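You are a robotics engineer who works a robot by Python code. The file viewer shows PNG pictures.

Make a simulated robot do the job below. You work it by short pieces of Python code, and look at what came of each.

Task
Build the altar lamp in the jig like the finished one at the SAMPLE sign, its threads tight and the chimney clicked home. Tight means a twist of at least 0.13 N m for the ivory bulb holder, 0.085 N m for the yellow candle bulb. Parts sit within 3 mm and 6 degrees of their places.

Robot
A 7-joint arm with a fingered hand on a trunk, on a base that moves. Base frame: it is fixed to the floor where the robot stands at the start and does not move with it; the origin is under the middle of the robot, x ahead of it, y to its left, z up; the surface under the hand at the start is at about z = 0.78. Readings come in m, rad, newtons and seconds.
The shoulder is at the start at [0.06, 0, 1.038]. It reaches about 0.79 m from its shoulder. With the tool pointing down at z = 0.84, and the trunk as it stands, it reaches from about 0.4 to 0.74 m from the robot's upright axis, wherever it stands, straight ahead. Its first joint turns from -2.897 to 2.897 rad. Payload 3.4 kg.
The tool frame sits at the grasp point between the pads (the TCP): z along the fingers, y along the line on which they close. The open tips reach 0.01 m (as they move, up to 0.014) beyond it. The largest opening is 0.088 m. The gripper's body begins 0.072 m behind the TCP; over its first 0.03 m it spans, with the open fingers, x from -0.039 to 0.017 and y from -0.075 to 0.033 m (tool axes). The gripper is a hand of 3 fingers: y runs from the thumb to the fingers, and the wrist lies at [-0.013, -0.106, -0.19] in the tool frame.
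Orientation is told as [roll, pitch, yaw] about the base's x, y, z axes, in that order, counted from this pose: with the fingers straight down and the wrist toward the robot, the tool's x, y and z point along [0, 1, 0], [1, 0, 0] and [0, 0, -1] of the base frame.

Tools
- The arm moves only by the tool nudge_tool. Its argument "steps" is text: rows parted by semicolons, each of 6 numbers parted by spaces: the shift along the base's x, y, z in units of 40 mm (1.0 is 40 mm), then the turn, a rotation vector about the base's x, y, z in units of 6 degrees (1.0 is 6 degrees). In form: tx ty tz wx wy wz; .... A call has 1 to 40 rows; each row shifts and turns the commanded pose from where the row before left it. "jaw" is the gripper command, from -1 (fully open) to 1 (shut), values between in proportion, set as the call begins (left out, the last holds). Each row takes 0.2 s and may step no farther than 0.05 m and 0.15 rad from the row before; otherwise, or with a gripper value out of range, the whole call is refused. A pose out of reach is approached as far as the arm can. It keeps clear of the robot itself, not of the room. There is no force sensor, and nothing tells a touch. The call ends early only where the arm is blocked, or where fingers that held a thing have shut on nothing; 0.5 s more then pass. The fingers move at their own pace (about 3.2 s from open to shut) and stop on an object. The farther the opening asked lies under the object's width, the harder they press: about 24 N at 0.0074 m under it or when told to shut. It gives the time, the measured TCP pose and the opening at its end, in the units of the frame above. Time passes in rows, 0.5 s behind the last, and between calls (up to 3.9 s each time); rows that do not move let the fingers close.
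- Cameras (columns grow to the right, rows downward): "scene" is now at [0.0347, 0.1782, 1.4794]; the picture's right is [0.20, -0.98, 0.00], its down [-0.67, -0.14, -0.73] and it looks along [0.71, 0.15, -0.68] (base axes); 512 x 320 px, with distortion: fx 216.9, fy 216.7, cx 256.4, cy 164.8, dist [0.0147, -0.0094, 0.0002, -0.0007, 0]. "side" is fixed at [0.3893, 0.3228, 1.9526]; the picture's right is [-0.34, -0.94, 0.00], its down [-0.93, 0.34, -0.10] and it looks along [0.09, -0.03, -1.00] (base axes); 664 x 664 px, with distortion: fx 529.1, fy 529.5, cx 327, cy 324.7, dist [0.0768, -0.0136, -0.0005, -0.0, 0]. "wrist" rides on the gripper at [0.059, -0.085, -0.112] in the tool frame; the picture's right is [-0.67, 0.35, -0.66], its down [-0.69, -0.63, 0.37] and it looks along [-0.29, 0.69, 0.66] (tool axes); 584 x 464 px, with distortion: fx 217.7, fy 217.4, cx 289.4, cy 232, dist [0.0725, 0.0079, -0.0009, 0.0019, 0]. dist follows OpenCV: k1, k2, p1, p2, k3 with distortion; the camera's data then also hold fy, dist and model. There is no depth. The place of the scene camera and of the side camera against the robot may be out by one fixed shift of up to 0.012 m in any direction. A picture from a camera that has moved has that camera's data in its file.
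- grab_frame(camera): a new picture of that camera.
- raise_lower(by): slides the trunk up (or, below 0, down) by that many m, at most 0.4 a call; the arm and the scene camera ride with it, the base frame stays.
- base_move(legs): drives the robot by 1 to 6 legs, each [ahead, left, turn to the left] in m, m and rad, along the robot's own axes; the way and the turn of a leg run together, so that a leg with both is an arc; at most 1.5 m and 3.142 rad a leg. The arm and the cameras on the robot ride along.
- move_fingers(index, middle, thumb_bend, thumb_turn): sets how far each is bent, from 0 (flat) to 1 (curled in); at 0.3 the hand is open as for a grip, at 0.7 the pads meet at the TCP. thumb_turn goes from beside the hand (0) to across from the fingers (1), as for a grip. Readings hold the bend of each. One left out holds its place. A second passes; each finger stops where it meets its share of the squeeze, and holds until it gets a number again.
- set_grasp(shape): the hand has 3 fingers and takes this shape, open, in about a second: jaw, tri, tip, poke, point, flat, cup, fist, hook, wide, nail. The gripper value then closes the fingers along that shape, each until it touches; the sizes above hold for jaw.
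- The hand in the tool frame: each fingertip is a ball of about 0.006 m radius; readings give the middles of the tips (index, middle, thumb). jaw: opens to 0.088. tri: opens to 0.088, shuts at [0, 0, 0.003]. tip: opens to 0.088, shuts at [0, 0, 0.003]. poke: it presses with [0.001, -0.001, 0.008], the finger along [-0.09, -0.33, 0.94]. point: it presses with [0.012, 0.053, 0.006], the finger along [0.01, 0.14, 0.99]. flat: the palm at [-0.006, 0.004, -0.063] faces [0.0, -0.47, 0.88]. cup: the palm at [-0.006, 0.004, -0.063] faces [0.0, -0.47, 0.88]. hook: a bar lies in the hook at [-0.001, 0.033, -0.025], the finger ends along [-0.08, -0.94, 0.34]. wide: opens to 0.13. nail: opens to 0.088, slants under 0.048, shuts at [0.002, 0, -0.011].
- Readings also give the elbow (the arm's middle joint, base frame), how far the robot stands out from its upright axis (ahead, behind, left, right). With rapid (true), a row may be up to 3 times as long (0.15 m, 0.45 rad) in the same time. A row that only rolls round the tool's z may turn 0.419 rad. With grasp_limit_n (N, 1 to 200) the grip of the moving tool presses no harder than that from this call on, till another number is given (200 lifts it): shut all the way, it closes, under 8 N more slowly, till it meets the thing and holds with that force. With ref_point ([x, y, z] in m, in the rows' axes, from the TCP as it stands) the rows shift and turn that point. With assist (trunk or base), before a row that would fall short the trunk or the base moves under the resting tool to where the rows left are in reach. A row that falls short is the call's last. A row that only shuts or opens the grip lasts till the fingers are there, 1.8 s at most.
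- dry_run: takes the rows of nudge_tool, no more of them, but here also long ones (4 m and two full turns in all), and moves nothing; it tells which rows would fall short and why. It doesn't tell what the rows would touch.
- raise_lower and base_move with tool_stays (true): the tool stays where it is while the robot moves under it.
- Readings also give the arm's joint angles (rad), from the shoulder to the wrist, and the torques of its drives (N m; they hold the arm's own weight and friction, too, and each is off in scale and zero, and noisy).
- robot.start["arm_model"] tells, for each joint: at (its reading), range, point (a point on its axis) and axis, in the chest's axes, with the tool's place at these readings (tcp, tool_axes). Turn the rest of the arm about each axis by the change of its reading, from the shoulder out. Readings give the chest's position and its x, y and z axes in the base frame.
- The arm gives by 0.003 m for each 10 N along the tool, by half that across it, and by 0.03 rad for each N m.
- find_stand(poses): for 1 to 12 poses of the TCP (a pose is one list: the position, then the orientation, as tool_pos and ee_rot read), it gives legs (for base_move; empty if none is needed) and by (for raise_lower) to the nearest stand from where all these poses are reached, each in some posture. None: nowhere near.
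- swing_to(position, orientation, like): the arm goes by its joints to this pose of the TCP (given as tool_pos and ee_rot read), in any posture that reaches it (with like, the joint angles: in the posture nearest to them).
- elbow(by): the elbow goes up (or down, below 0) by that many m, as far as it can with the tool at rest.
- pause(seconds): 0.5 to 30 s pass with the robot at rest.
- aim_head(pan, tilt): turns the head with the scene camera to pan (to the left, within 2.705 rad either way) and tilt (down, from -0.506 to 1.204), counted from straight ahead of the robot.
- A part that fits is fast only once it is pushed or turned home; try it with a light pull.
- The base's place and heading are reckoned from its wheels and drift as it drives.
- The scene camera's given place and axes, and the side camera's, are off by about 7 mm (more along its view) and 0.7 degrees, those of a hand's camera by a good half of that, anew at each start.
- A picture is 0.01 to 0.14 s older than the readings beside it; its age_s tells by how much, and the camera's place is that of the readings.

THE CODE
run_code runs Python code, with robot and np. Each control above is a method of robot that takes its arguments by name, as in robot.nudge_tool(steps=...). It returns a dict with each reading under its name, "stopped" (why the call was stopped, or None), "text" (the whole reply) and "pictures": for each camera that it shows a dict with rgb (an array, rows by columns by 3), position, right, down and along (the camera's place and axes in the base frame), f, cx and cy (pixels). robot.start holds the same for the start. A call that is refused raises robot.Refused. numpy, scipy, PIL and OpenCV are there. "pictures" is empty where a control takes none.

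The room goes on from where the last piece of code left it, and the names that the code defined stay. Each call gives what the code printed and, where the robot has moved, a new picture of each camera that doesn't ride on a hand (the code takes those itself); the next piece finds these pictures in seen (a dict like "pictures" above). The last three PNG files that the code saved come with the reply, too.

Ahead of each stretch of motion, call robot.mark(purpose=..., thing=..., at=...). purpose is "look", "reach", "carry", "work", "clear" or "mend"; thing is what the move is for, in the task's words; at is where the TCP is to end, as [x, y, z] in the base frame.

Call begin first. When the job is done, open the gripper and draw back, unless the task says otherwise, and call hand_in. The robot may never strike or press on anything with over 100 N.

Request:
begin()

```text
The code runs in /workdir/runs/start0.
time_s: 0.0
tool_pos: [0.4616, -0.0541, 1.0863]
ee_rot: [0.0, 0.0, 0.0]
opening: 0.0877
shape: jaw
bend: [0.3, 0.3, 0.3, 0.97]
fingertips: [[0.0051, 0.0494, 0.0021], [-0.0088, 0.0502, 0.0026], [0.0008, -0.0499, 0.0007]]
joint angles: [-0.012, -0.164, -0.211, 1.918, 0.131, 0.752, -0.274]
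joint torques: [0.08, -4.52, -0.04, -4.62, 0.08, -0.49, -0.02]
elbow: [0.0517, -0.0066, 1.2992]
trunk travel left (down, up): [-0.511, 0.079]
robot x, y, heading: [0.0001, 0.0008, 0.0]
stands out: [0.526, 0.245, 0.251, 0.238]
chest position: [-0.0002, 0.0003, 1.038]
chest axes: [[1.0, 0.0, 0.0005], [0.0, 1.0, -0.0005], [-0.0005, 0.0005, 1.0]]
head pan, tilt: [0.201, 0.754]
at 0 s; pictures: scene, side
```

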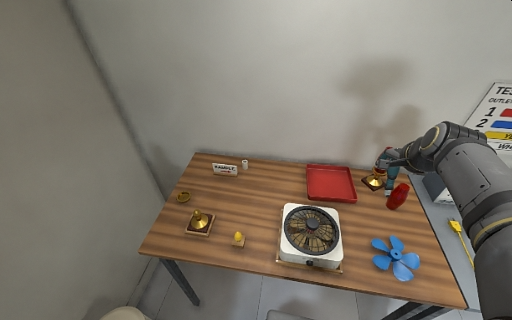

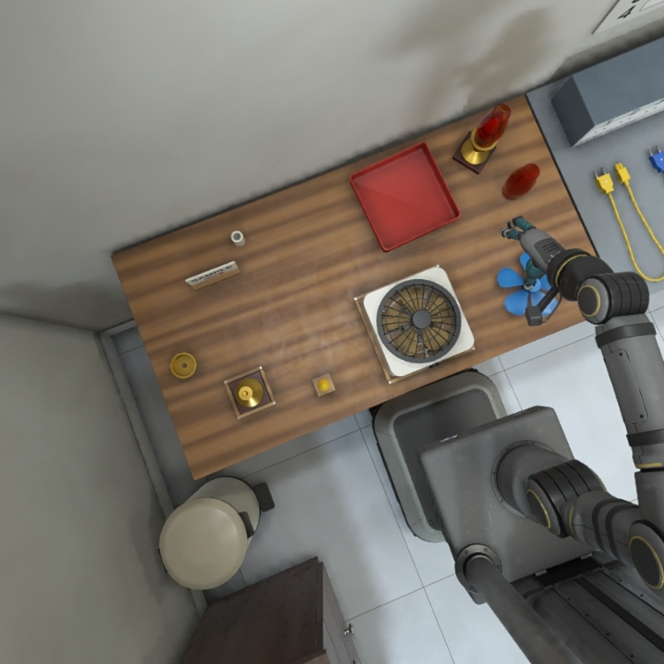

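```python
import cv2, numpy as np
from PIL import Image
print(robot.start.keys())
print(robot.start['arm_model'])
P=robot.start['pictures']
for k,v in P.items():
    print(k,{a:b for a,b in v.items() if a!='rgb'})
def crop(pic,x0,y0,x1,y1,s,name):
    im=pic['rgb'][y0:y1,x0:x1]
    im=cv2.resize(im,None,fx=s,fy=s,interpolation=cv2.INTER_CUBIC)
    Image.fromarray(im).save(name)
crop(P['side'],140,210,360,440,5,'a.png')
crop(P['side'],420,80,580,240,6,'b.png')
crop(P['scene'],130,130,450,300,4,'c.png')
```

```text
dict_keys(['stopped', 'text', 'time_s', 'tool_pos', 'ee_rot', 'opening', 'shape', 'bend', 'fingertips', 'joint angles', 'joint torques', 'elbow', 'trunk travel left (down, up)', 'robot x, y, heading', 'stands out', 'chest position', 'chest axes', 'head pan, tilt', 'pictures', 'arm_model'])
{'at': [-0.01292, -0.16354, -0.21118, 1.91881, 0.13142, 0.75259, -0.27349], 'range': [[-2.86234, 2.86234], [-1.46608, 2.05949], [-2.56563, 2.56563], [0.03491, 2.56563], [-2.86234, 2.86234], [-2.00713, 2.00713], [-3.00197, 3.00197]], 'point': [[0.0605, -0.0004, -0.1532], [0.0605, -0.0005, 0.0003], [0.0479, -0.0007, 0.0774], [0.0514, -0.0079, 0.2627], [0.1534, -0.0286, 0.2777], [0.3572, -0.0676, 0.2381], [0.3993, -0.0676, 0.1822]], 'axis': [[-0.0005, 0.0005, -1.0], [-0.0129, 0.9999, 0.0005], [-0.1623, -0.0026, 0.9867], [0.1942, 0.9804, 0.0345], [0.9648, -0.1845, -0.1874], [0.2158, 0.9628, 0.1629], [0.6014, 0.0004, -0.7989]], 'slides': [False, False, False, False, False, False, False], 'tcp': [0.463, -0.0548, 0.0482], 'tool_axes': [[0.0, 1.0, 0.0005], [1.0, 0.0, -0.0005], [-0.0005, 0.0005, -1.0]]}
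scene {'position': array([0.0347, 0.1782, 1.4794]), 'right': array([ 2.000e-01, -9.798e-01,  6.000e-04]), 'down': array([-0.6699, -0.1372, -0.7297]), 'along': array([ 0.715 ,  0.1456, -0.6838]), 'f': 216.9, 'cx': 256.4, 'cy': 164.8, 'fy': 216.7, 'dist': array([ 0.0147, -0.0094,  0.0002, -0.0007,  0.    ]), 'model': 'radial', 'age_s': 0.088}
wrist {'position': array([0.3774, 0.0038, 1.1973]), 'right': array([ 0.3481, -0.6703,  0.6554]), 'down': array([-0.6304, -0.6848, -0.3655]), 'along': array([ 0.6938, -0.2859, -0.661 ]), 'f': 217.7, 'cx': 289.4, 'cy': 232.0, 'fy': 217.4, 'dist': array([ 0.0725,  0.0079, -0.0009,  0.0019,  0.    ]), 'model': 'radial', 'age_s': 0.073}
side {'position': array([0.3893, 0.3228, 1.9526]), 'right': array([-0.3426, -0.9395,  0.    ]), 'down': array([-0.9349,  0.341 , -0.0982]), 'along': array([ 0.0923, -0.0337, -0.9952]), 'f': 529.1, 'cx': 327.0, 'cy': 324.7, 'fy': 529.5, 'dist': array([ 0.0768, -0.0136, -0.0005, -0.    ,  0.    ]), 'model': 'radial', 'age_s': 0.077}
at 0 s; pictures: a.png, b.png, c.png
```

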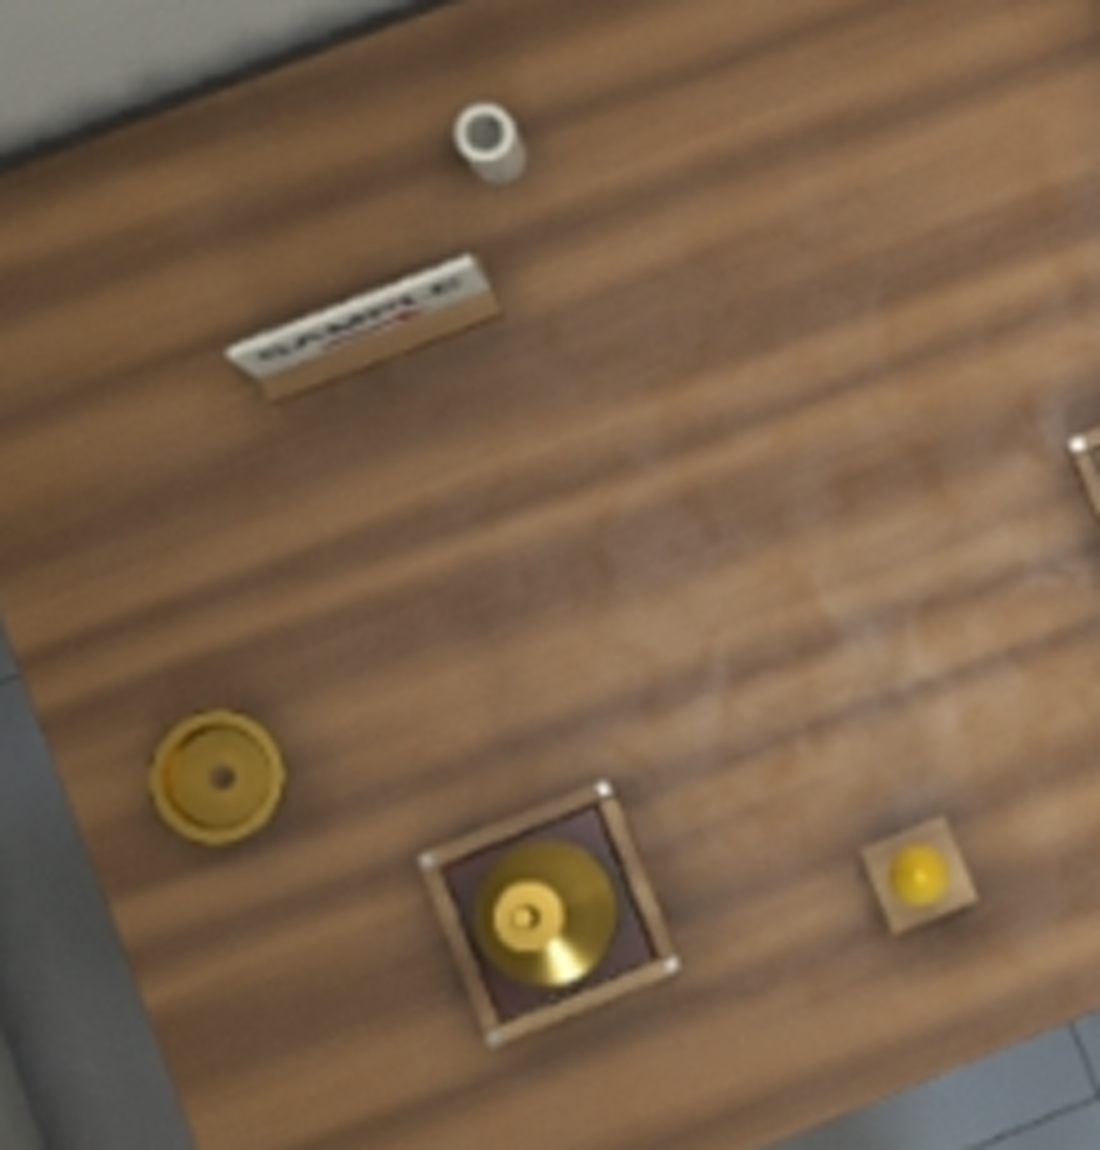

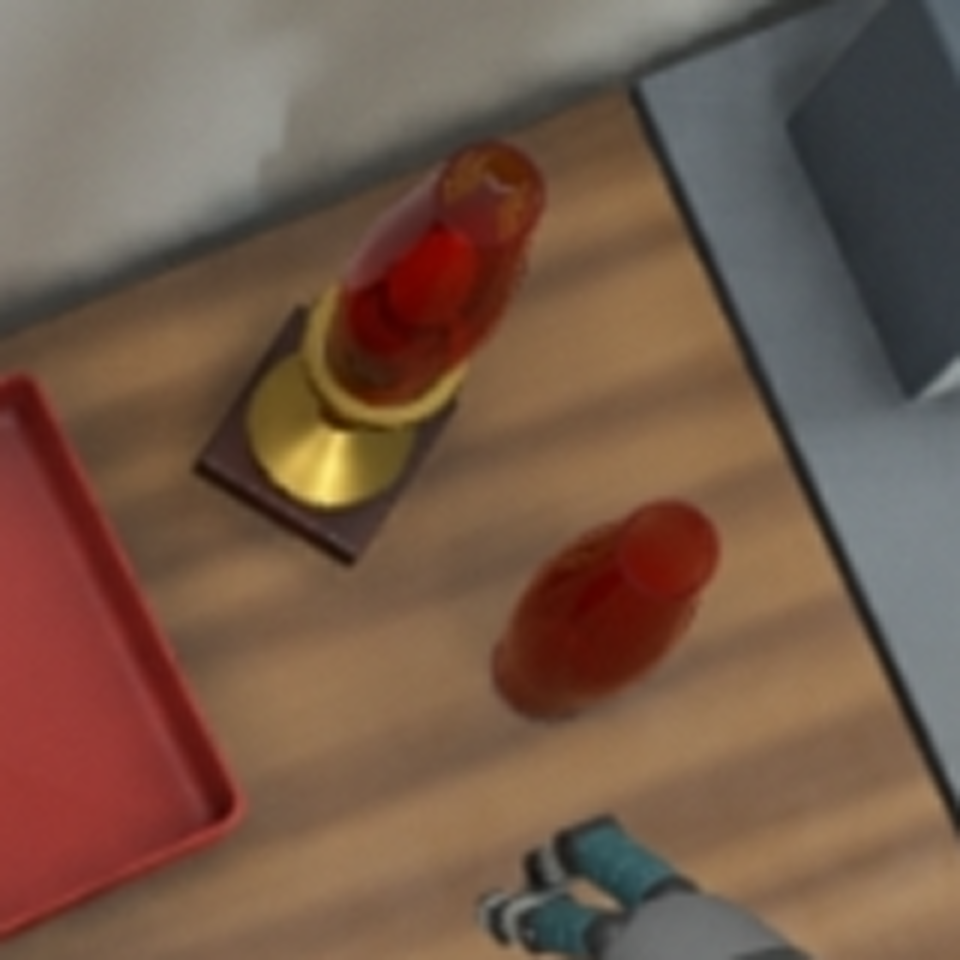

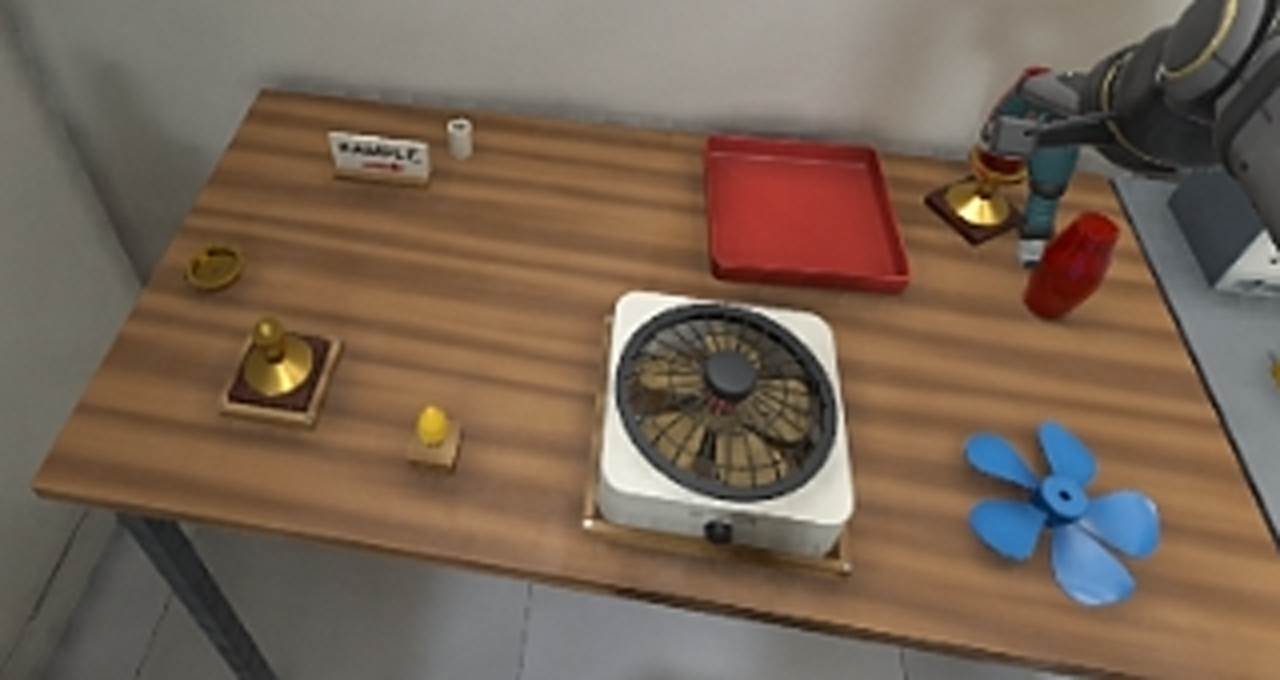

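```python
from scipy.spatial.transform import Rotation as Rot
def K(p): return np.array([[p['f'],0,p['cx']],[0,p.get('fy',p['f']),p['cy']],[0,0,1.]])
def Rm(p): return np.array([p['right'],p['down'],p['along']])
def ray(p,u,v):
    n=cv2.undistortPointsIter(np.array([[[u,v]]],float),K(p),np.array(p['dist'],float),None,None,(3,100,1e-9))[0,0]
    d=Rm(p).T@np.array([n[0],n[1],1]); return np.array(p['position']),d/np.linalg.norm(d)
def onz(p,u,v,z):
    o,d=ray(p,u,v); return o+d*(z-o[2])/d[2]
def proj(p,X):
    X=np.atleast_2d(X).astype(float)
    c=(X-p['position'])@Rm(p).T
    return cv2.projectPoints(c,np.zeros(3),np.zeros(3),K(p),np.array(p['dist'],float))[0][:,0]
def tri(*rs):
    A=np.zeros((3,3));b=np.zeros(3)
    for o,d in rs:
        M=np.eye(3)-np.outer(d,d);A+=M;b+=M@o
    X=np.linalg.solve(A,b)
    return X,[np.linalg.norm(np.cross(X-o,d)) for o,d in rs]
np.set_printoptions(precision=4,suppress=True)
crop(P['wrist'],0,0,584,464,2,'a.png')
def u_(x,y,x0,y0,s): return (x+.5)/s-.5+x0,(y+.5)/s-.5+y0
S=lambda x,y:u_(x,y,140,210,5)
C=lambda x,y:u_(x,y,130,130,4)
B=lambda x,y:u_(x,y,420,80,6)
for n,s,c in [('holder top',S(485,130),C(459,123)),('stud',S(522,917),C(266,326)),('bulb',S(918,875),C(432,418)),('cup',S(217,777),C(214,265)),('jig FL',S(426,860),C(252,324)),('jig FR',S(603,788),C(339,340)),('jig NR',S(672,965),C(312,420)),('jig NL',S(493,1038),C(223,408)),('chim top',B(668,548),C(1097,226)),('tableNL',(193,479),C(33,487)),('tableFL',(111,254),C(263,90)),('tableFR',B(630,90),C(1110,178))]:
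    print(n,tri(ray(P['side'],*s),ray(P['scene'],*c)))
```

```text
holder top (array([0.7522, 0.3927, 0.8072]), [np.float64(0.01136779043138263), np.float64(0.011367790431382675)])
stud (array([0.4232, 0.485 , 0.8405]), [np.float64(0.012360265694497592), np.float64(0.012360265694497696)])
bulb (array([0.381 , 0.3245, 0.8156]), [np.float64(0.01206087127785283), np.float64(0.01206087127785285)])
cup (array([0.5305, 0.6036, 0.7643]), [np.float64(0.012358924568213128), np.float64(0.01235892456821342)])
jig FL (array([0.4624, 0.5276, 0.7765]), [np.float64(0.011149282479669944), np.float64(0.011149282479670059)])
jig FR (array([0.4658, 0.4432, 0.7696]), [np.float64(0.012728627631633712), np.float64(0.012728627631633894)])
jig NR (array([0.3825, 0.44  , 0.7668]), [np.float64(0.013508715855791876), np.float64(0.013508715855791727)])
jig NL (array([0.3805, 0.5259, 0.7603]), [np.float64(0.013587477625818368), np.float64(0.013587477625818365)])
chim top (array([ 0.6383, -0.22  ,  0.8971]), [np.float64(0.0102580712982619), np.float64(0.010258071298261966)])
tableNL (array([0.2888, 0.669 , 0.7324]), [np.float64(0.013804136844595105), np.float64(0.013804136844594988)])
tableFL (array([0.828 , 0.6796, 0.7469]), [np.float64(0.012127187685370062), np.float64(0.012127187685370038)])
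tableFR (array([ 0.8345, -0.3306,  0.784 ]), [np.float64(0.013071584484239278), np.float64(0.013071584484239358)])
at 0 s; pictures: a.png
```

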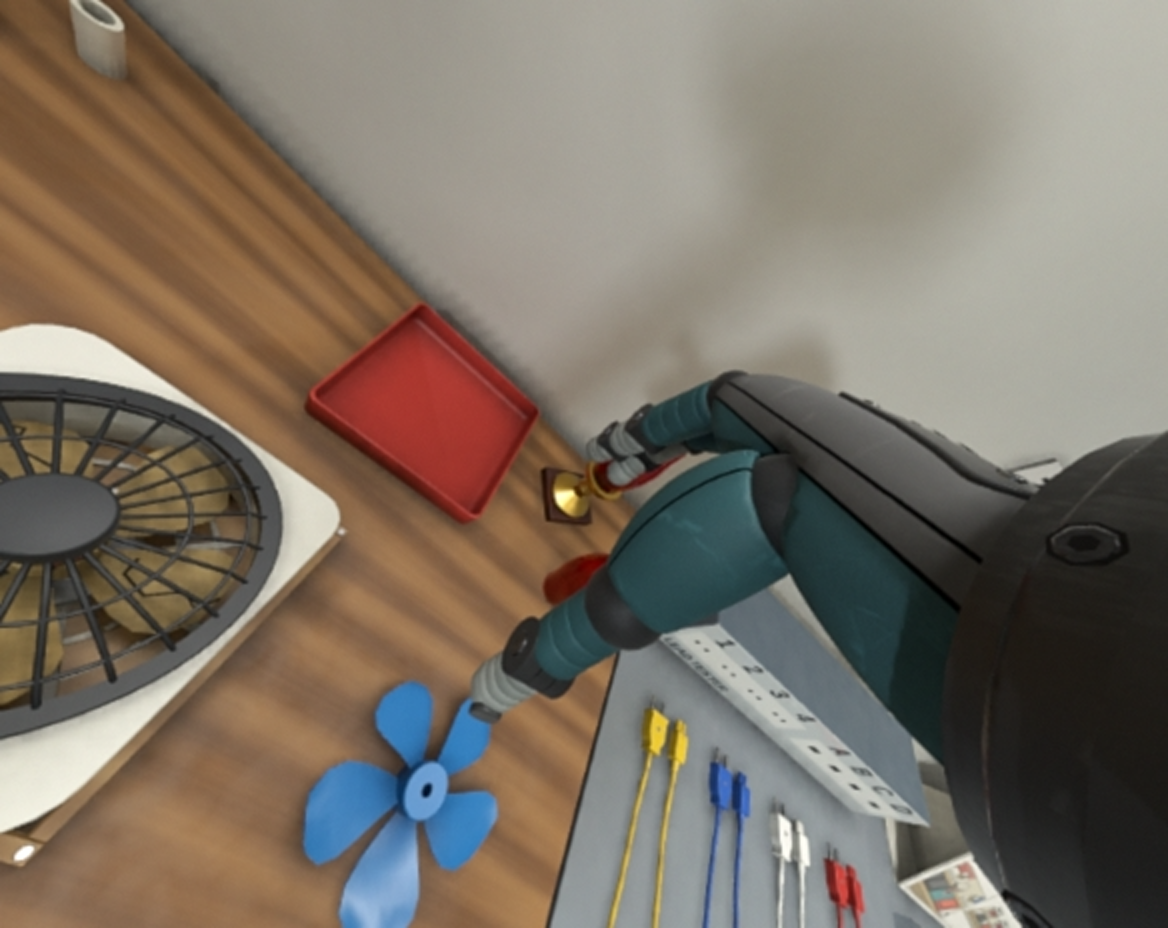

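```python
AM=robot.start['arm_model']
q0=np.array(AM['at']);PT=np.array(AM['point']);AX=np.array(AM['axis']);AX/=np.linalg.norm(AX,axis=1)[:,None];RG=np.array(AM['range'])
R0=np.array([[0,1,0],[1,0,0],[0,0,-1.]]).T
def fk(q,allp=False):
    R=np.eye(3);t=np.zeros(3);pts=[];axs=[]
    for i in range(7):
        pts.append(R@PT[i]+t);axs.append(R@AX[i])
        Ri=Rot.from_rotvec(AX[i]*(q[i]-q0[i])).as_matrix()
        t=R@(PT[i]-Ri@PT[i])+t;R=R@Ri
    p=R@np.array(AM['tcp'])+t;Rt=R@np.array(AM['tool_axes']).T
    return (p,Rt,np.array(pts),np.array(axs)) if allp else (p,Rt)
def Rtool(rpy): return Rot.from_euler('xyz',rpy).as_matrix()@R0
sd=P['side']
for n,uv,z in [('bin bottom',(225,510),0),('pedal',(272,497),0.03),('cab corner top',(318,558),0.8),('cab corner',(330,570),0.0),('cab knob',(352,630),0.6),('base FL',(372,410),0.25),('base FR',(485,368),0.25),('base left',(415,535),0.25),('plate FL',(421,450),0.87),('plate FR',(548,405),0.87),('plate BL',(478,600),0.87)]:
    print(n,onz(sd,*uv,z))
crop(sd,140,340,664,664,2,'a.png')
print(robot.find_stand(poses=[[0.53,0.60,0.79,0,0,0.7],[0.752,0.393,0.81,0,0,0.3],[0.423,0.485,0.88,0,0,2.0],[0.423,0.485,0.88,0,0,-0.8],[0.381,0.325,0.82,0,0,1.2],[0.638,-0.22,0.88,0,0,-0.65]]))
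```

```text
bin bottom [0.0744 0.8226 0.    ]
pedal [0.0633 0.6471 0.03  ]
cab corner top [0.0468 0.4675 0.8   ]
cab corner [-0.2423  0.542   0.    ]
cab knob [-0.1911  0.4711  0.6   ]
base FL [0.2427 0.2241 0.25  ]
base FR [ 0.2446 -0.1602  0.25  ]
base left [-0.1552  0.2335  0.25  ]
plate FL [0.1894 0.1959 0.87  ]
plate FR [ 0.187  -0.0734  0.87  ]
plate BL [-0.106  0.196  0.87 ]
{'stopped': None, 'text': 'legs: [[0.15, 0.15, 0.0]]\nby: -0.2', 'legs': [[0.15, 0.15, 0.0]], 'by': -0.2, 'pictures': {}}
at 0 s; pictures: scene, side, a.png
```

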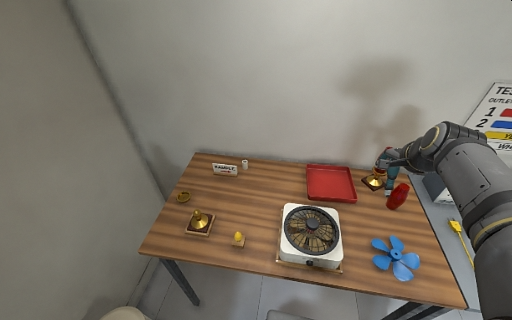

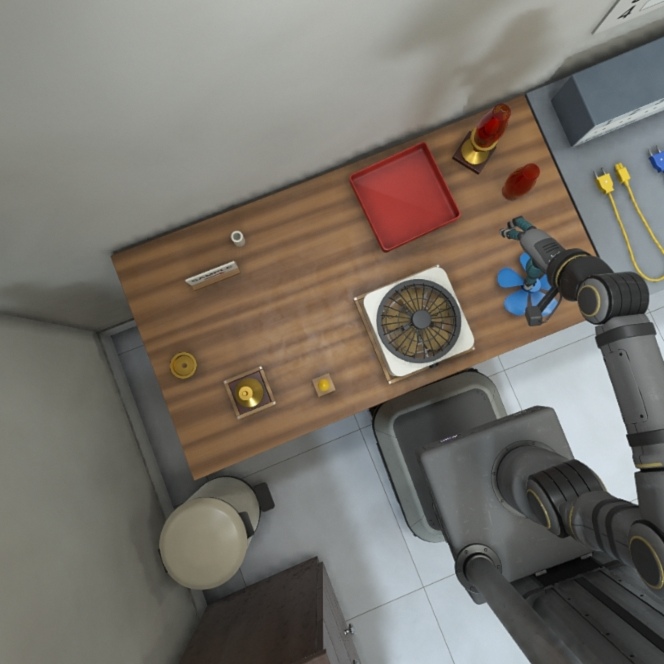

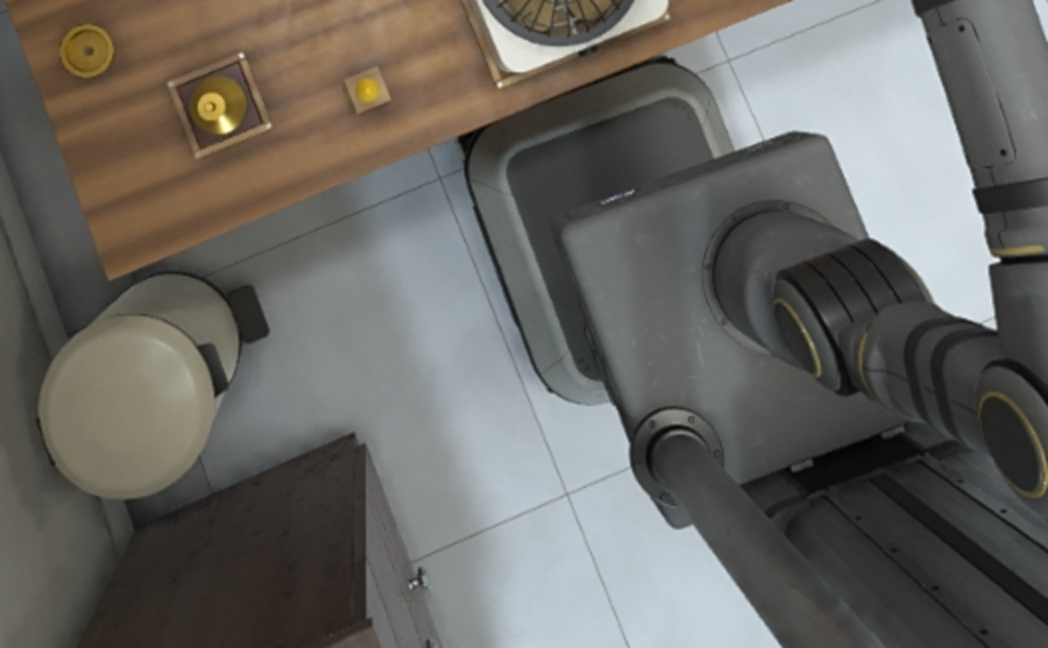

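```python
def gridcrop(pic,x0,y0,x1,y1,s,name=None,step=10,pts=None,gamma=1.0):
    x0=max(0,int(x0));y0=max(0,int(y0));x1=min(pic['rgb'].shape[1],int(x1));y1=min(pic['rgb'].shape[0],int(y1))
    im=pic['rgb'][y0:y1,x0:x1]
    if gamma!=1: im=(255*(im/255.)**gamma).astype(np.uint8)
    im=cv2.resize(im,None,fx=s,fy=s,interpolation=cv2.INTER_CUBIC).copy()
    for x in range((x0+step-1)//step*step,x1,step):
        X=int((x-x0+.5)*s); cv2.line(im,(X,0),(X,8),(0,255,255),1); cv2.putText(im,str(x),(X-12,20),0,0.4,(0,255,255),1)
    for y in range((y0+step-1)//step*step,y1,step):
        Y=int((y-y0+.5)*s); cv2.line(im,(0,Y),(8,Y),(0,255,255),1); cv2.putText(im,str(y),(10,Y+4),0,0.4,(0,255,255),1)
    if pts is not None:
        cols=[(0,255,0),(255,0,255),(0,128,255),(255,255,255),(255,0,0),(0,255,255)]
        for i,g in enumerate(pts):
            for u,v in np.atleast_2d(g):
                if abs(u)<5000 and abs(v)<5000: cv2.circle(im,(int(round((u-x0+.5)*s-.5)),int(round((v-y0+.5)*s-.5))),1 if len(np.atleast_2d(g))>20 else 2,cols[i%6],-1)
    if name: Image.fromarray(im).save(name)
    return im
gridcrop(P['side'],340,130,560,390,5,'a.png')
gridcrop(P['scene'],230,140,430,290,6,'b.png')
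gridcrop(P['wrist'],0,0,320,464,3,'c.png',20)
```

```text
at 0 s; pictures: a.png, b.png, c.png
```

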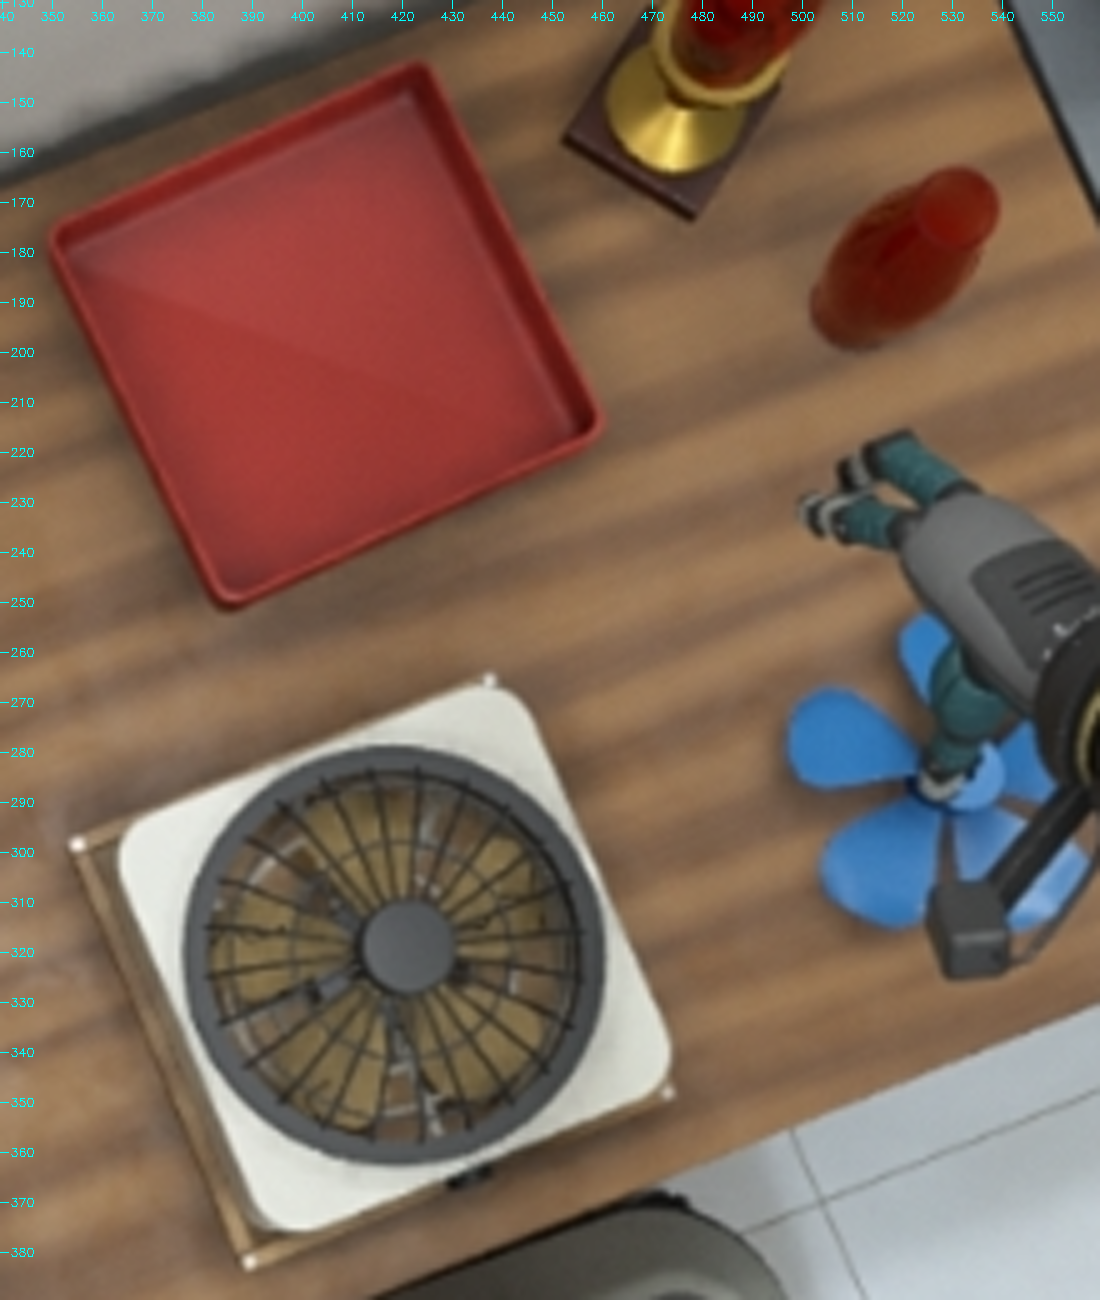

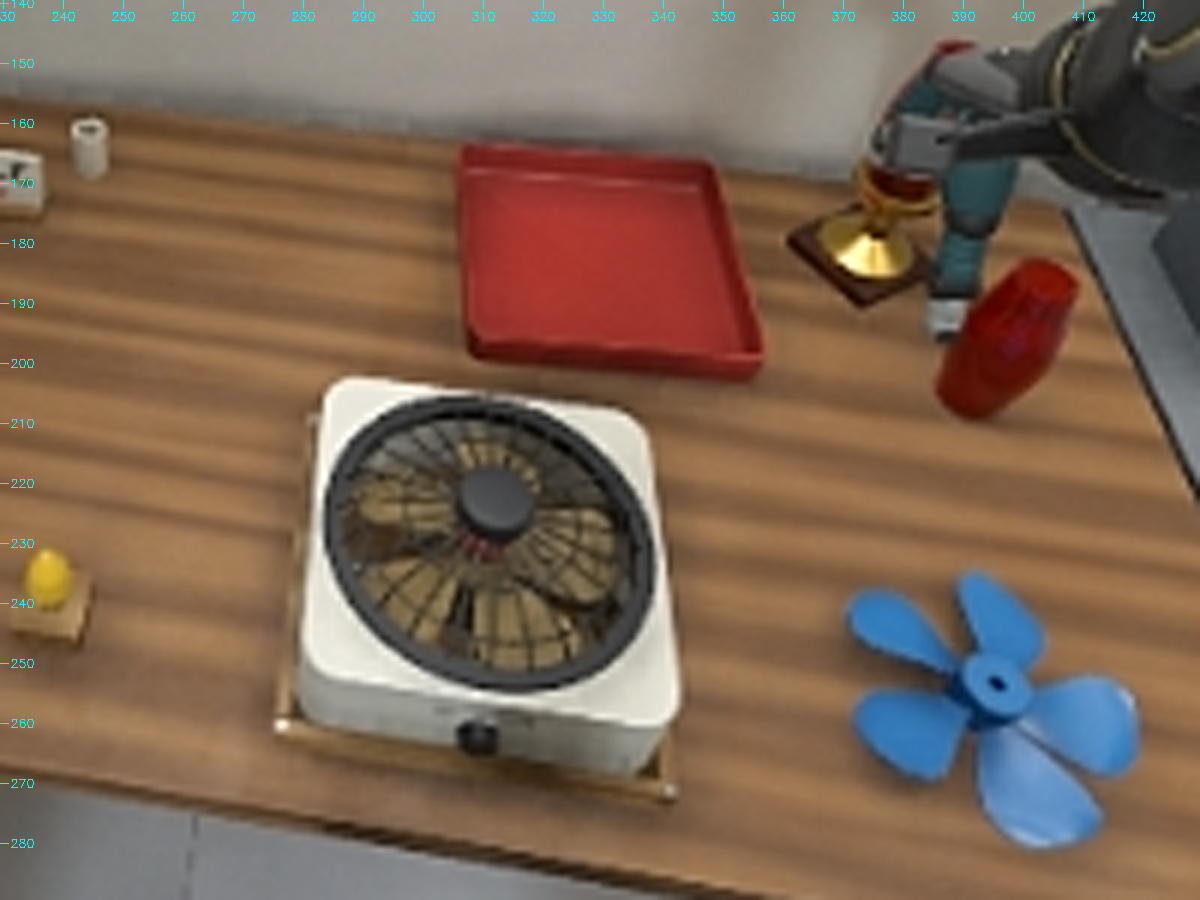

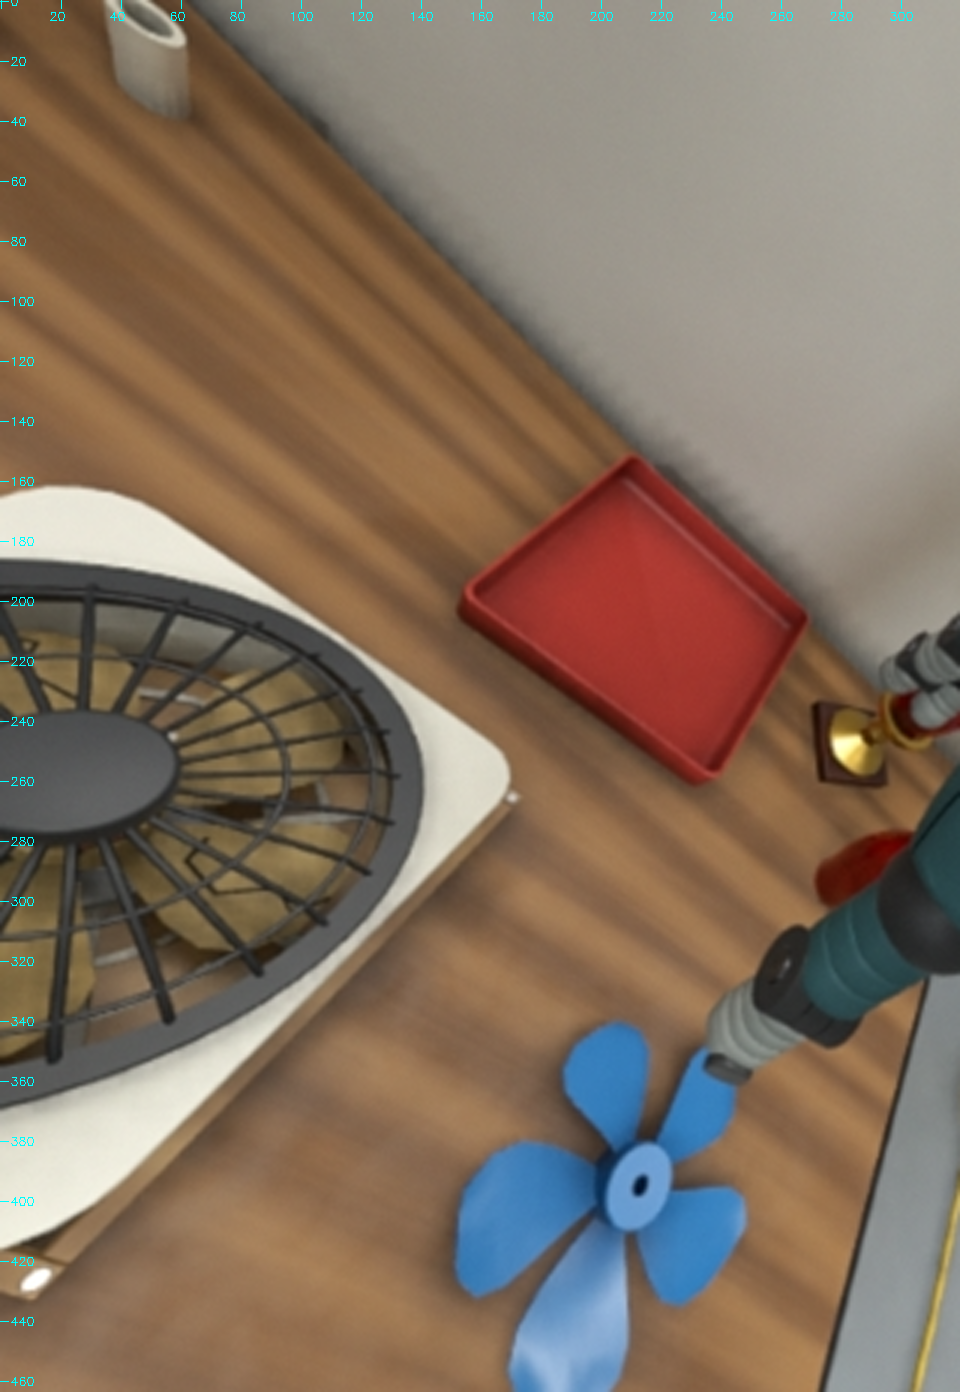

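```python
from scipy.optimize import least_squares
def orth(R):
    U,_,V=np.linalg.svd(R);return U@V
def corr(p,c):
    R=orth(Rm(p)); q=dict(p); q['position']=np.array(p['position'])+R.T@c[:3]
    R2=(R.T@Rot.from_rotvec(c[3:6]).as_matrix()).T
    q['right'],q['down'],q['along']=R2; return q
A_=lambda x,y:u_(x,y,340,130,5);B_=lambda x,y:u_(x,y,230,140,6);W_=lambda x,y:u_(x,y,0,0,3)
obs0={
'holder':dict(side=S(485,130),scene=B_(90,127),wrist=W_(147,16)),
'stud':dict(side=S(522,917),scene=C(264,324)),
'bulb':dict(side=S(918,875),scene=B_(48,577)),
'cup':dict(side=S(217,777),scene=C(214,265)),
'jFL':dict(side=S(426,860)),'jFR':dict(side=S(603,788),scene=C(338,342)),'jNR':dict(side=S(672,965),scene=C(312,420)),'jNL':dict(side=S(493,1038),scene=C(225,408)),
'chim':dict(side=A_(958,206),scene=B_(1047,281)),
'tFL':dict(side=A_(56,236),scene=B_(463,147),wrist=W_(633,457)),
'tFR':dict(side=A_(421,66),scene=B_(710,163),wrist=W_(806,618)),
'tNR':dict(side=A_(597,427),scene=B_(760,358),wrist=W_(712,775)),
'tNL':dict(side=A_(228,602),scene=B_(473,339),wrist=W_(467,594)),
'hub':dict(side=A_(408,946),scene=B_(497,499),wrist=W_(76,769)),
'pFR':dict(side=A_(489,680),wrist=W_(512,797)),
'pNR':dict(side=A_(668,1093),scene=B_(669,791),wrist=W_(36,1279)),
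'pNL':dict(side=A_(250,1262),scene=B_(283,724)),
'pFL':dict(side=A_(77,845),scene=B_(313,417)),
'prop':dict(scene=B_(997,683),wrist=W_(640,1185)),
'sL':dict(side=A_(563,141),scene=B_(787,242),wrist=W_(812,703)),
'sN':dict(side=A_(692,220),scene=B_(861,307),wrist=W_(820,782)),
'TNL':dict(side=(193,479),scene=C(33,487)),'TFL':dict(side=(111,254),scene=C(263,90)),'TFR':dict(side=B(630,90),scene=B_(1062,208)),
}
names=list(obs0);cams=['side','scene','wrist']
def res0(x):
    cs={c:corr(P[c],x[6*i:6*i+6]) for i,c in enumerate(cams)}
    X=dict(zip(names,x[18:].reshape(-1,3)));r=[]
    for n in names:
        for c,uv in obs0[n].items(): r+=list((proj(cs[c],X[n])[0]-uv)/0.5)
    for i,(a,b) in enumerate([(.008,.008),(.008,.008),(.003,.005)]): r+=list(x[6*i:6*i+3]/a)+list(x[6*i+3:6*i+6]/b)
    for g in [['TNL','TFL','TFR','sL','sN'],['pFR','pNR','pNL','pFL'],['jFL','jFR','jNR','jNL'],['tFL','tFR','tNR','tNL']]:
        z=np.array([X[n][2] for n in g]); r+=list((z-z.mean())/0.0005)
    return np.array(r)
x0=np.r_[np.zeros(18),np.ravel([onz(P[list(obs0[n])[0]],*list(obs0[n].values())[0],0.8) for n in names])]
s=least_squares(res0,x0,loss='soft_l1');print(s.cost,s.x[:18].reshape(3,6))
cov=np.linalg.inv(s.jac.T@s.jac);sg=np.sqrt(np.diag(cov))[18:].reshape(-1,3)
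X0=dict(zip(names,s.x[18:].reshape(-1,3)))
for n,g in zip(names,sg):print(n,X0[n],g)
CAL={c:s.x[6*i:6*i+6].copy() for i,c in enumerate(cams)}
```

```text
11.616747355360955 [[ 0.0042  0.001   0.0021  0.0028  0.011  -0.0006]
 [-0.0005 -0.0098 -0.0083 -0.0066 -0.0083  0.0136]
 [-0.0008 -0.0001  0.0007  0.0005  0.0007 -0.    ]]
holder [0.7393 0.3856 0.8229] [0.0056 0.0052 0.0065]
stud [0.4132 0.4747 0.873 ] [0.0039 0.0056 0.007 ]
bulb [0.3735 0.3197 0.8282] [0.0037 0.0044 0.0074]
cup [0.5167 0.5886 0.7981] [0.0047 0.007  0.0081]
jFL [0.4525 0.5167 0.7949] [0.0042 0.0062 0.0072]
jFR [0.4553 0.4352 0.7948] [0.0041 0.0054 0.0072]
jNR [0.3739 0.4319 0.7949] [0.0039 0.0054 0.0072]
jNL [0.3711 0.5137 0.7948] [0.0041 0.0062 0.0072]
chim [ 0.6377 -0.229   0.8932] [0.0049 0.0052 0.0068]
tFL [0.7837 0.1053 0.8084] [0.006  0.0039 0.0064]
tFR [ 0.7997 -0.0749  0.8083] [0.0062 0.0042 0.0064]
tNR [ 0.6197 -0.0892  0.8083] [0.0046 0.004  0.0064]
tNL [0.6035 0.0905 0.8083] [0.0044 0.0036 0.0064]
hub [0.4307 0.0881 0.8875] [0.0033 0.0033 0.0057]
pFR [ 0.5317 -0.0068  0.7994] [0.004  0.0036 0.0066]
pNR [ 0.3351 -0.0133  0.7994] [0.0034 0.0034 0.0065]
pNL [0.3297 0.1828 0.7995] [0.0036 0.0037 0.0066]
pFL [0.5256 0.1895 0.7994] [0.0041 0.0038 0.0066]
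prop [ 0.4206 -0.1832  0.8077] [0.0036 0.0048 0.0076]
sL [ 0.7559 -0.132   0.7798] [0.006  0.0046 0.007 ]
sN [ 0.7005 -0.1741  0.7798] [0.0055 0.0048 0.007 ]
TNL [0.2813 0.6479 0.7797] [0.0045 0.0075 0.007 ]
TFL [0.8054 0.6619 0.7797] [0.0069 0.008  0.007 ]
TFR [ 0.8348 -0.3383  0.7797] [0.0069 0.0064 0.007 ]
at 0 s; pictures: none, as the robot has not moved
```

```python
def fmt(rows): return '; '.join(' '.join('%.5f'%v for v in np.r_[np.array(r[:3])/0.04,np.degrees(r[3:])/6]) for r in rows)
st=robot.start
p0=np.array(st['tool_pos'])
def dr(way,p=None,y=0):
    p=p0.copy() if p is None else np.array(p);rows=[]
    for w in way:
        d=np.array(w[:3])-p;dy=np.radians(w[3])-y
        n=max(1,int(np.ceil(abs(dy)/1.5)))
        rows+=[np.r_[d,0,0,dy]/n]*n;p=np.array(w[:3],float);y=np.radians(w[3])
    return robot.dry_run(steps=fmt(rows))
for b in [(0.05,0.19)]:
    b=np.array([*b,0])
    J=np.array([0.413,0.475,0.89])-b
    print('cup',dr([[*(np.array([.517,.589,.95])-b),45],[*(np.array([.517,.589,.79])-b),45]])['text'])
    print('holder',dr([[*(np.array([.739,.386,.92])-b),17],[*(np.array([.739,.386,.805])-b),17]])['text'])
    print('chim',dr([[*(np.array([.638,-.229,.98])-b),-38],[*(np.array([.638,-.229,.86])-b),-38]])['text'])
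    for y in (30,60,90,120): print('bulb',y,dr([[*(np.array([.3735,.32,.95])-b),y],[*(np.array([.3735,.32,.825])-b),y]])['text'])
    print('+',dr([[*J,45]]+[[*J,45+15*i] for i in range(1,14)])['text'])
    print('-',dr([[*J,45]]+[[*J,45-15*i] for i in range(1,14)])['text'])
```

```text
cup every row is in reach
fingertips at the last pose, as now bent (base frame): [[0.499, 0.437, 0.788], [0.51, 0.428, 0.787], [0.432, 0.363, 0.789]]
holder every row is in reach
fingertips at the last pose, as now bent (base frame): [[0.735, 0.215, 0.803], [0.74, 0.202, 0.802], [0.642, 0.181, 0.804]]
chim would fall short: row 1 (row 1: the arm is stretched; short by 0.011 m and 0.017 rad; another posture of the arm reaches the last pose; with assist the robot looks for a place from which the rows are in reach)
fingertips at the last pose, as now bent (base frame): [[0.631, -0.445, 0.858], [0.623, -0.457, 0.857], [0.549, -0.388, 0.859]]
bulb 30 would fall short: row 1, 2 (row 1: joint 4 at its end (1 is at the shoulder); short by 0.038 m and 0.07 rad; the last pose is in reach with the trunk moved by -0.2 m; with assist the robot looks for a place from which the rows are in reach)
fingertips at the last pose, as now bent (base frame): [[0.364, 0.159, 0.823], [0.372, 0.147, 0.822], [0.281, 0.105, 0.824]]
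bulb 60 would fall short: row 2 (row 2: joint 4 at its end (1 is at the shoulder); short by 0.082 m and 0.0 rad; the last pose is in reach with the trunk moved by 0.05 m; with assist the robot looks for a place from which the rows are in reach)
fingertips at the last pose, as now bent (base frame): [[0.344, 0.175, 0.823], [0.357, 0.169, 0.822], [0.299, 0.086, 0.824]]
bulb 90 every row is in reach
fingertips at the last pose, as now bent (base frame): [[0.319, 0.179, 0.823], [0.333, 0.18, 0.822], [0.324, 0.08, 0.824]]
bulb 120 every row is in reach
fingertips at the last pose, as now bent (base frame): [[0.296, 0.17, 0.823], [0.307, 0.177, 0.822], [0.349, 0.086, 0.824]]
+ every row is in reach
fingertips at the last pose, as now bent (base frame): [[0.344, 0.24, 0.888], [0.331, 0.246, 0.887], [0.389, 0.328, 0.889]]
- every row is in reach
fingertips at the last pose, as now bent (base frame): [[0.324, 0.256, 0.888], [0.316, 0.268, 0.887], [0.407, 0.31, 0.889]]
at 0 s; pictures: scene, side
```

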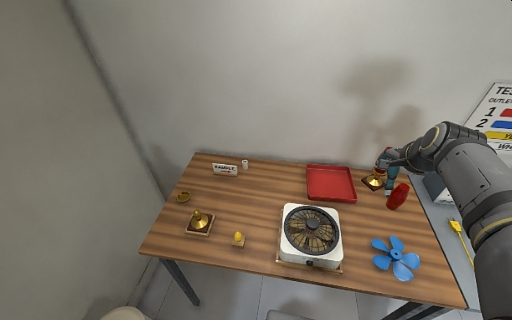

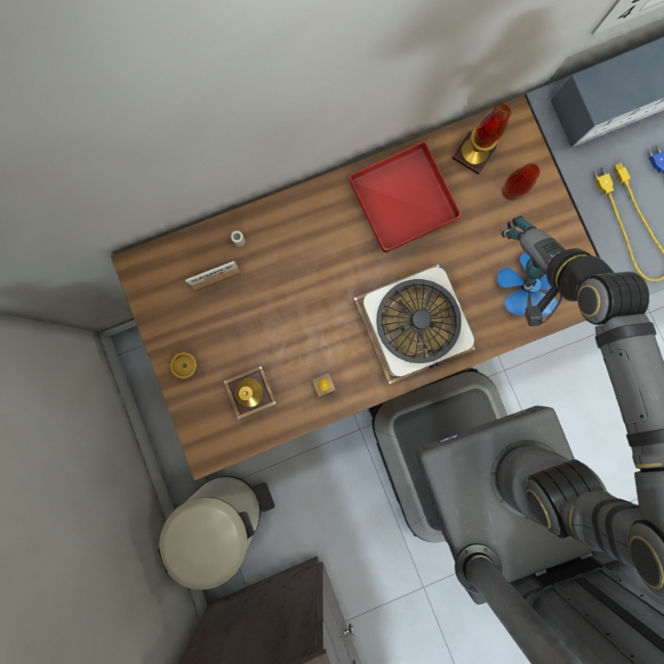

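```python
robot.mark(purpose='reach',thing='brass cup of the altar lamp',at=[0.517,0.589,0.79])
r=robot.base_move(legs=[[0.06,0.17,0]])
print(r['text'])
V=[]
def snap(tag,cams=('wrist',)):
    out={'tag':tag}
    for c in cams:
        g=robot.grab_frame(camera=c); out[c]=g['pictures'][c]; out['g']=g
    out['r']=r
    V.append(out); return out
v=snap('after base',('wrist','scene','side'))
print(v['g'].keys()); print(v['g']['text'])
gridcrop(v['wrist'],0,0,584,464,2,'a.png',20)
gridcrop(v['scene'],170,130,512,320,4,'b.png',20)
```

```text
time_s: 1.8
tool_pos: [0.521, 0.1157, 1.0857]
ee_rot: [-0.002, -0.002, 0.0]
opening: 0.0878
shape: jaw
bend: [0.3, 0.3, 0.3, 0.97]
fingertips: [[0.0051, 0.0494, 0.0021], [-0.0088, 0.0502, 0.0026], [0.0008, -0.0499, 0.0007]]
joint angles: [-0.012, -0.164, -0.211, 1.92, 0.129, 0.752, -0.272]
joint torques: [0.07, -4.43, 0.05, -4.62, 0.08, -0.46, -0.01]
elbow: [0.1102, 0.1628, 1.2982]
trunk travel left (down, up): [-0.511, 0.079]
robot x, y, heading: [0.0583, 0.1699, -0.001]
stands out: [0.526, 0.264, 0.272, 0.274]
chest position: [0.0591, 0.1688, 1.0383]
chest axes: [[1.0, -0.0009, 0.0005], [0.0009, 1.0, -0.0006], [-0.0005, 0.0006, 1.0]]
head pan, tilt: [0.201, 0.754]
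dict_keys(['stopped', 'text', 'taken', 'pictures'])
taken
at 2 s; pictures: scene, side, a.png, b.png
```

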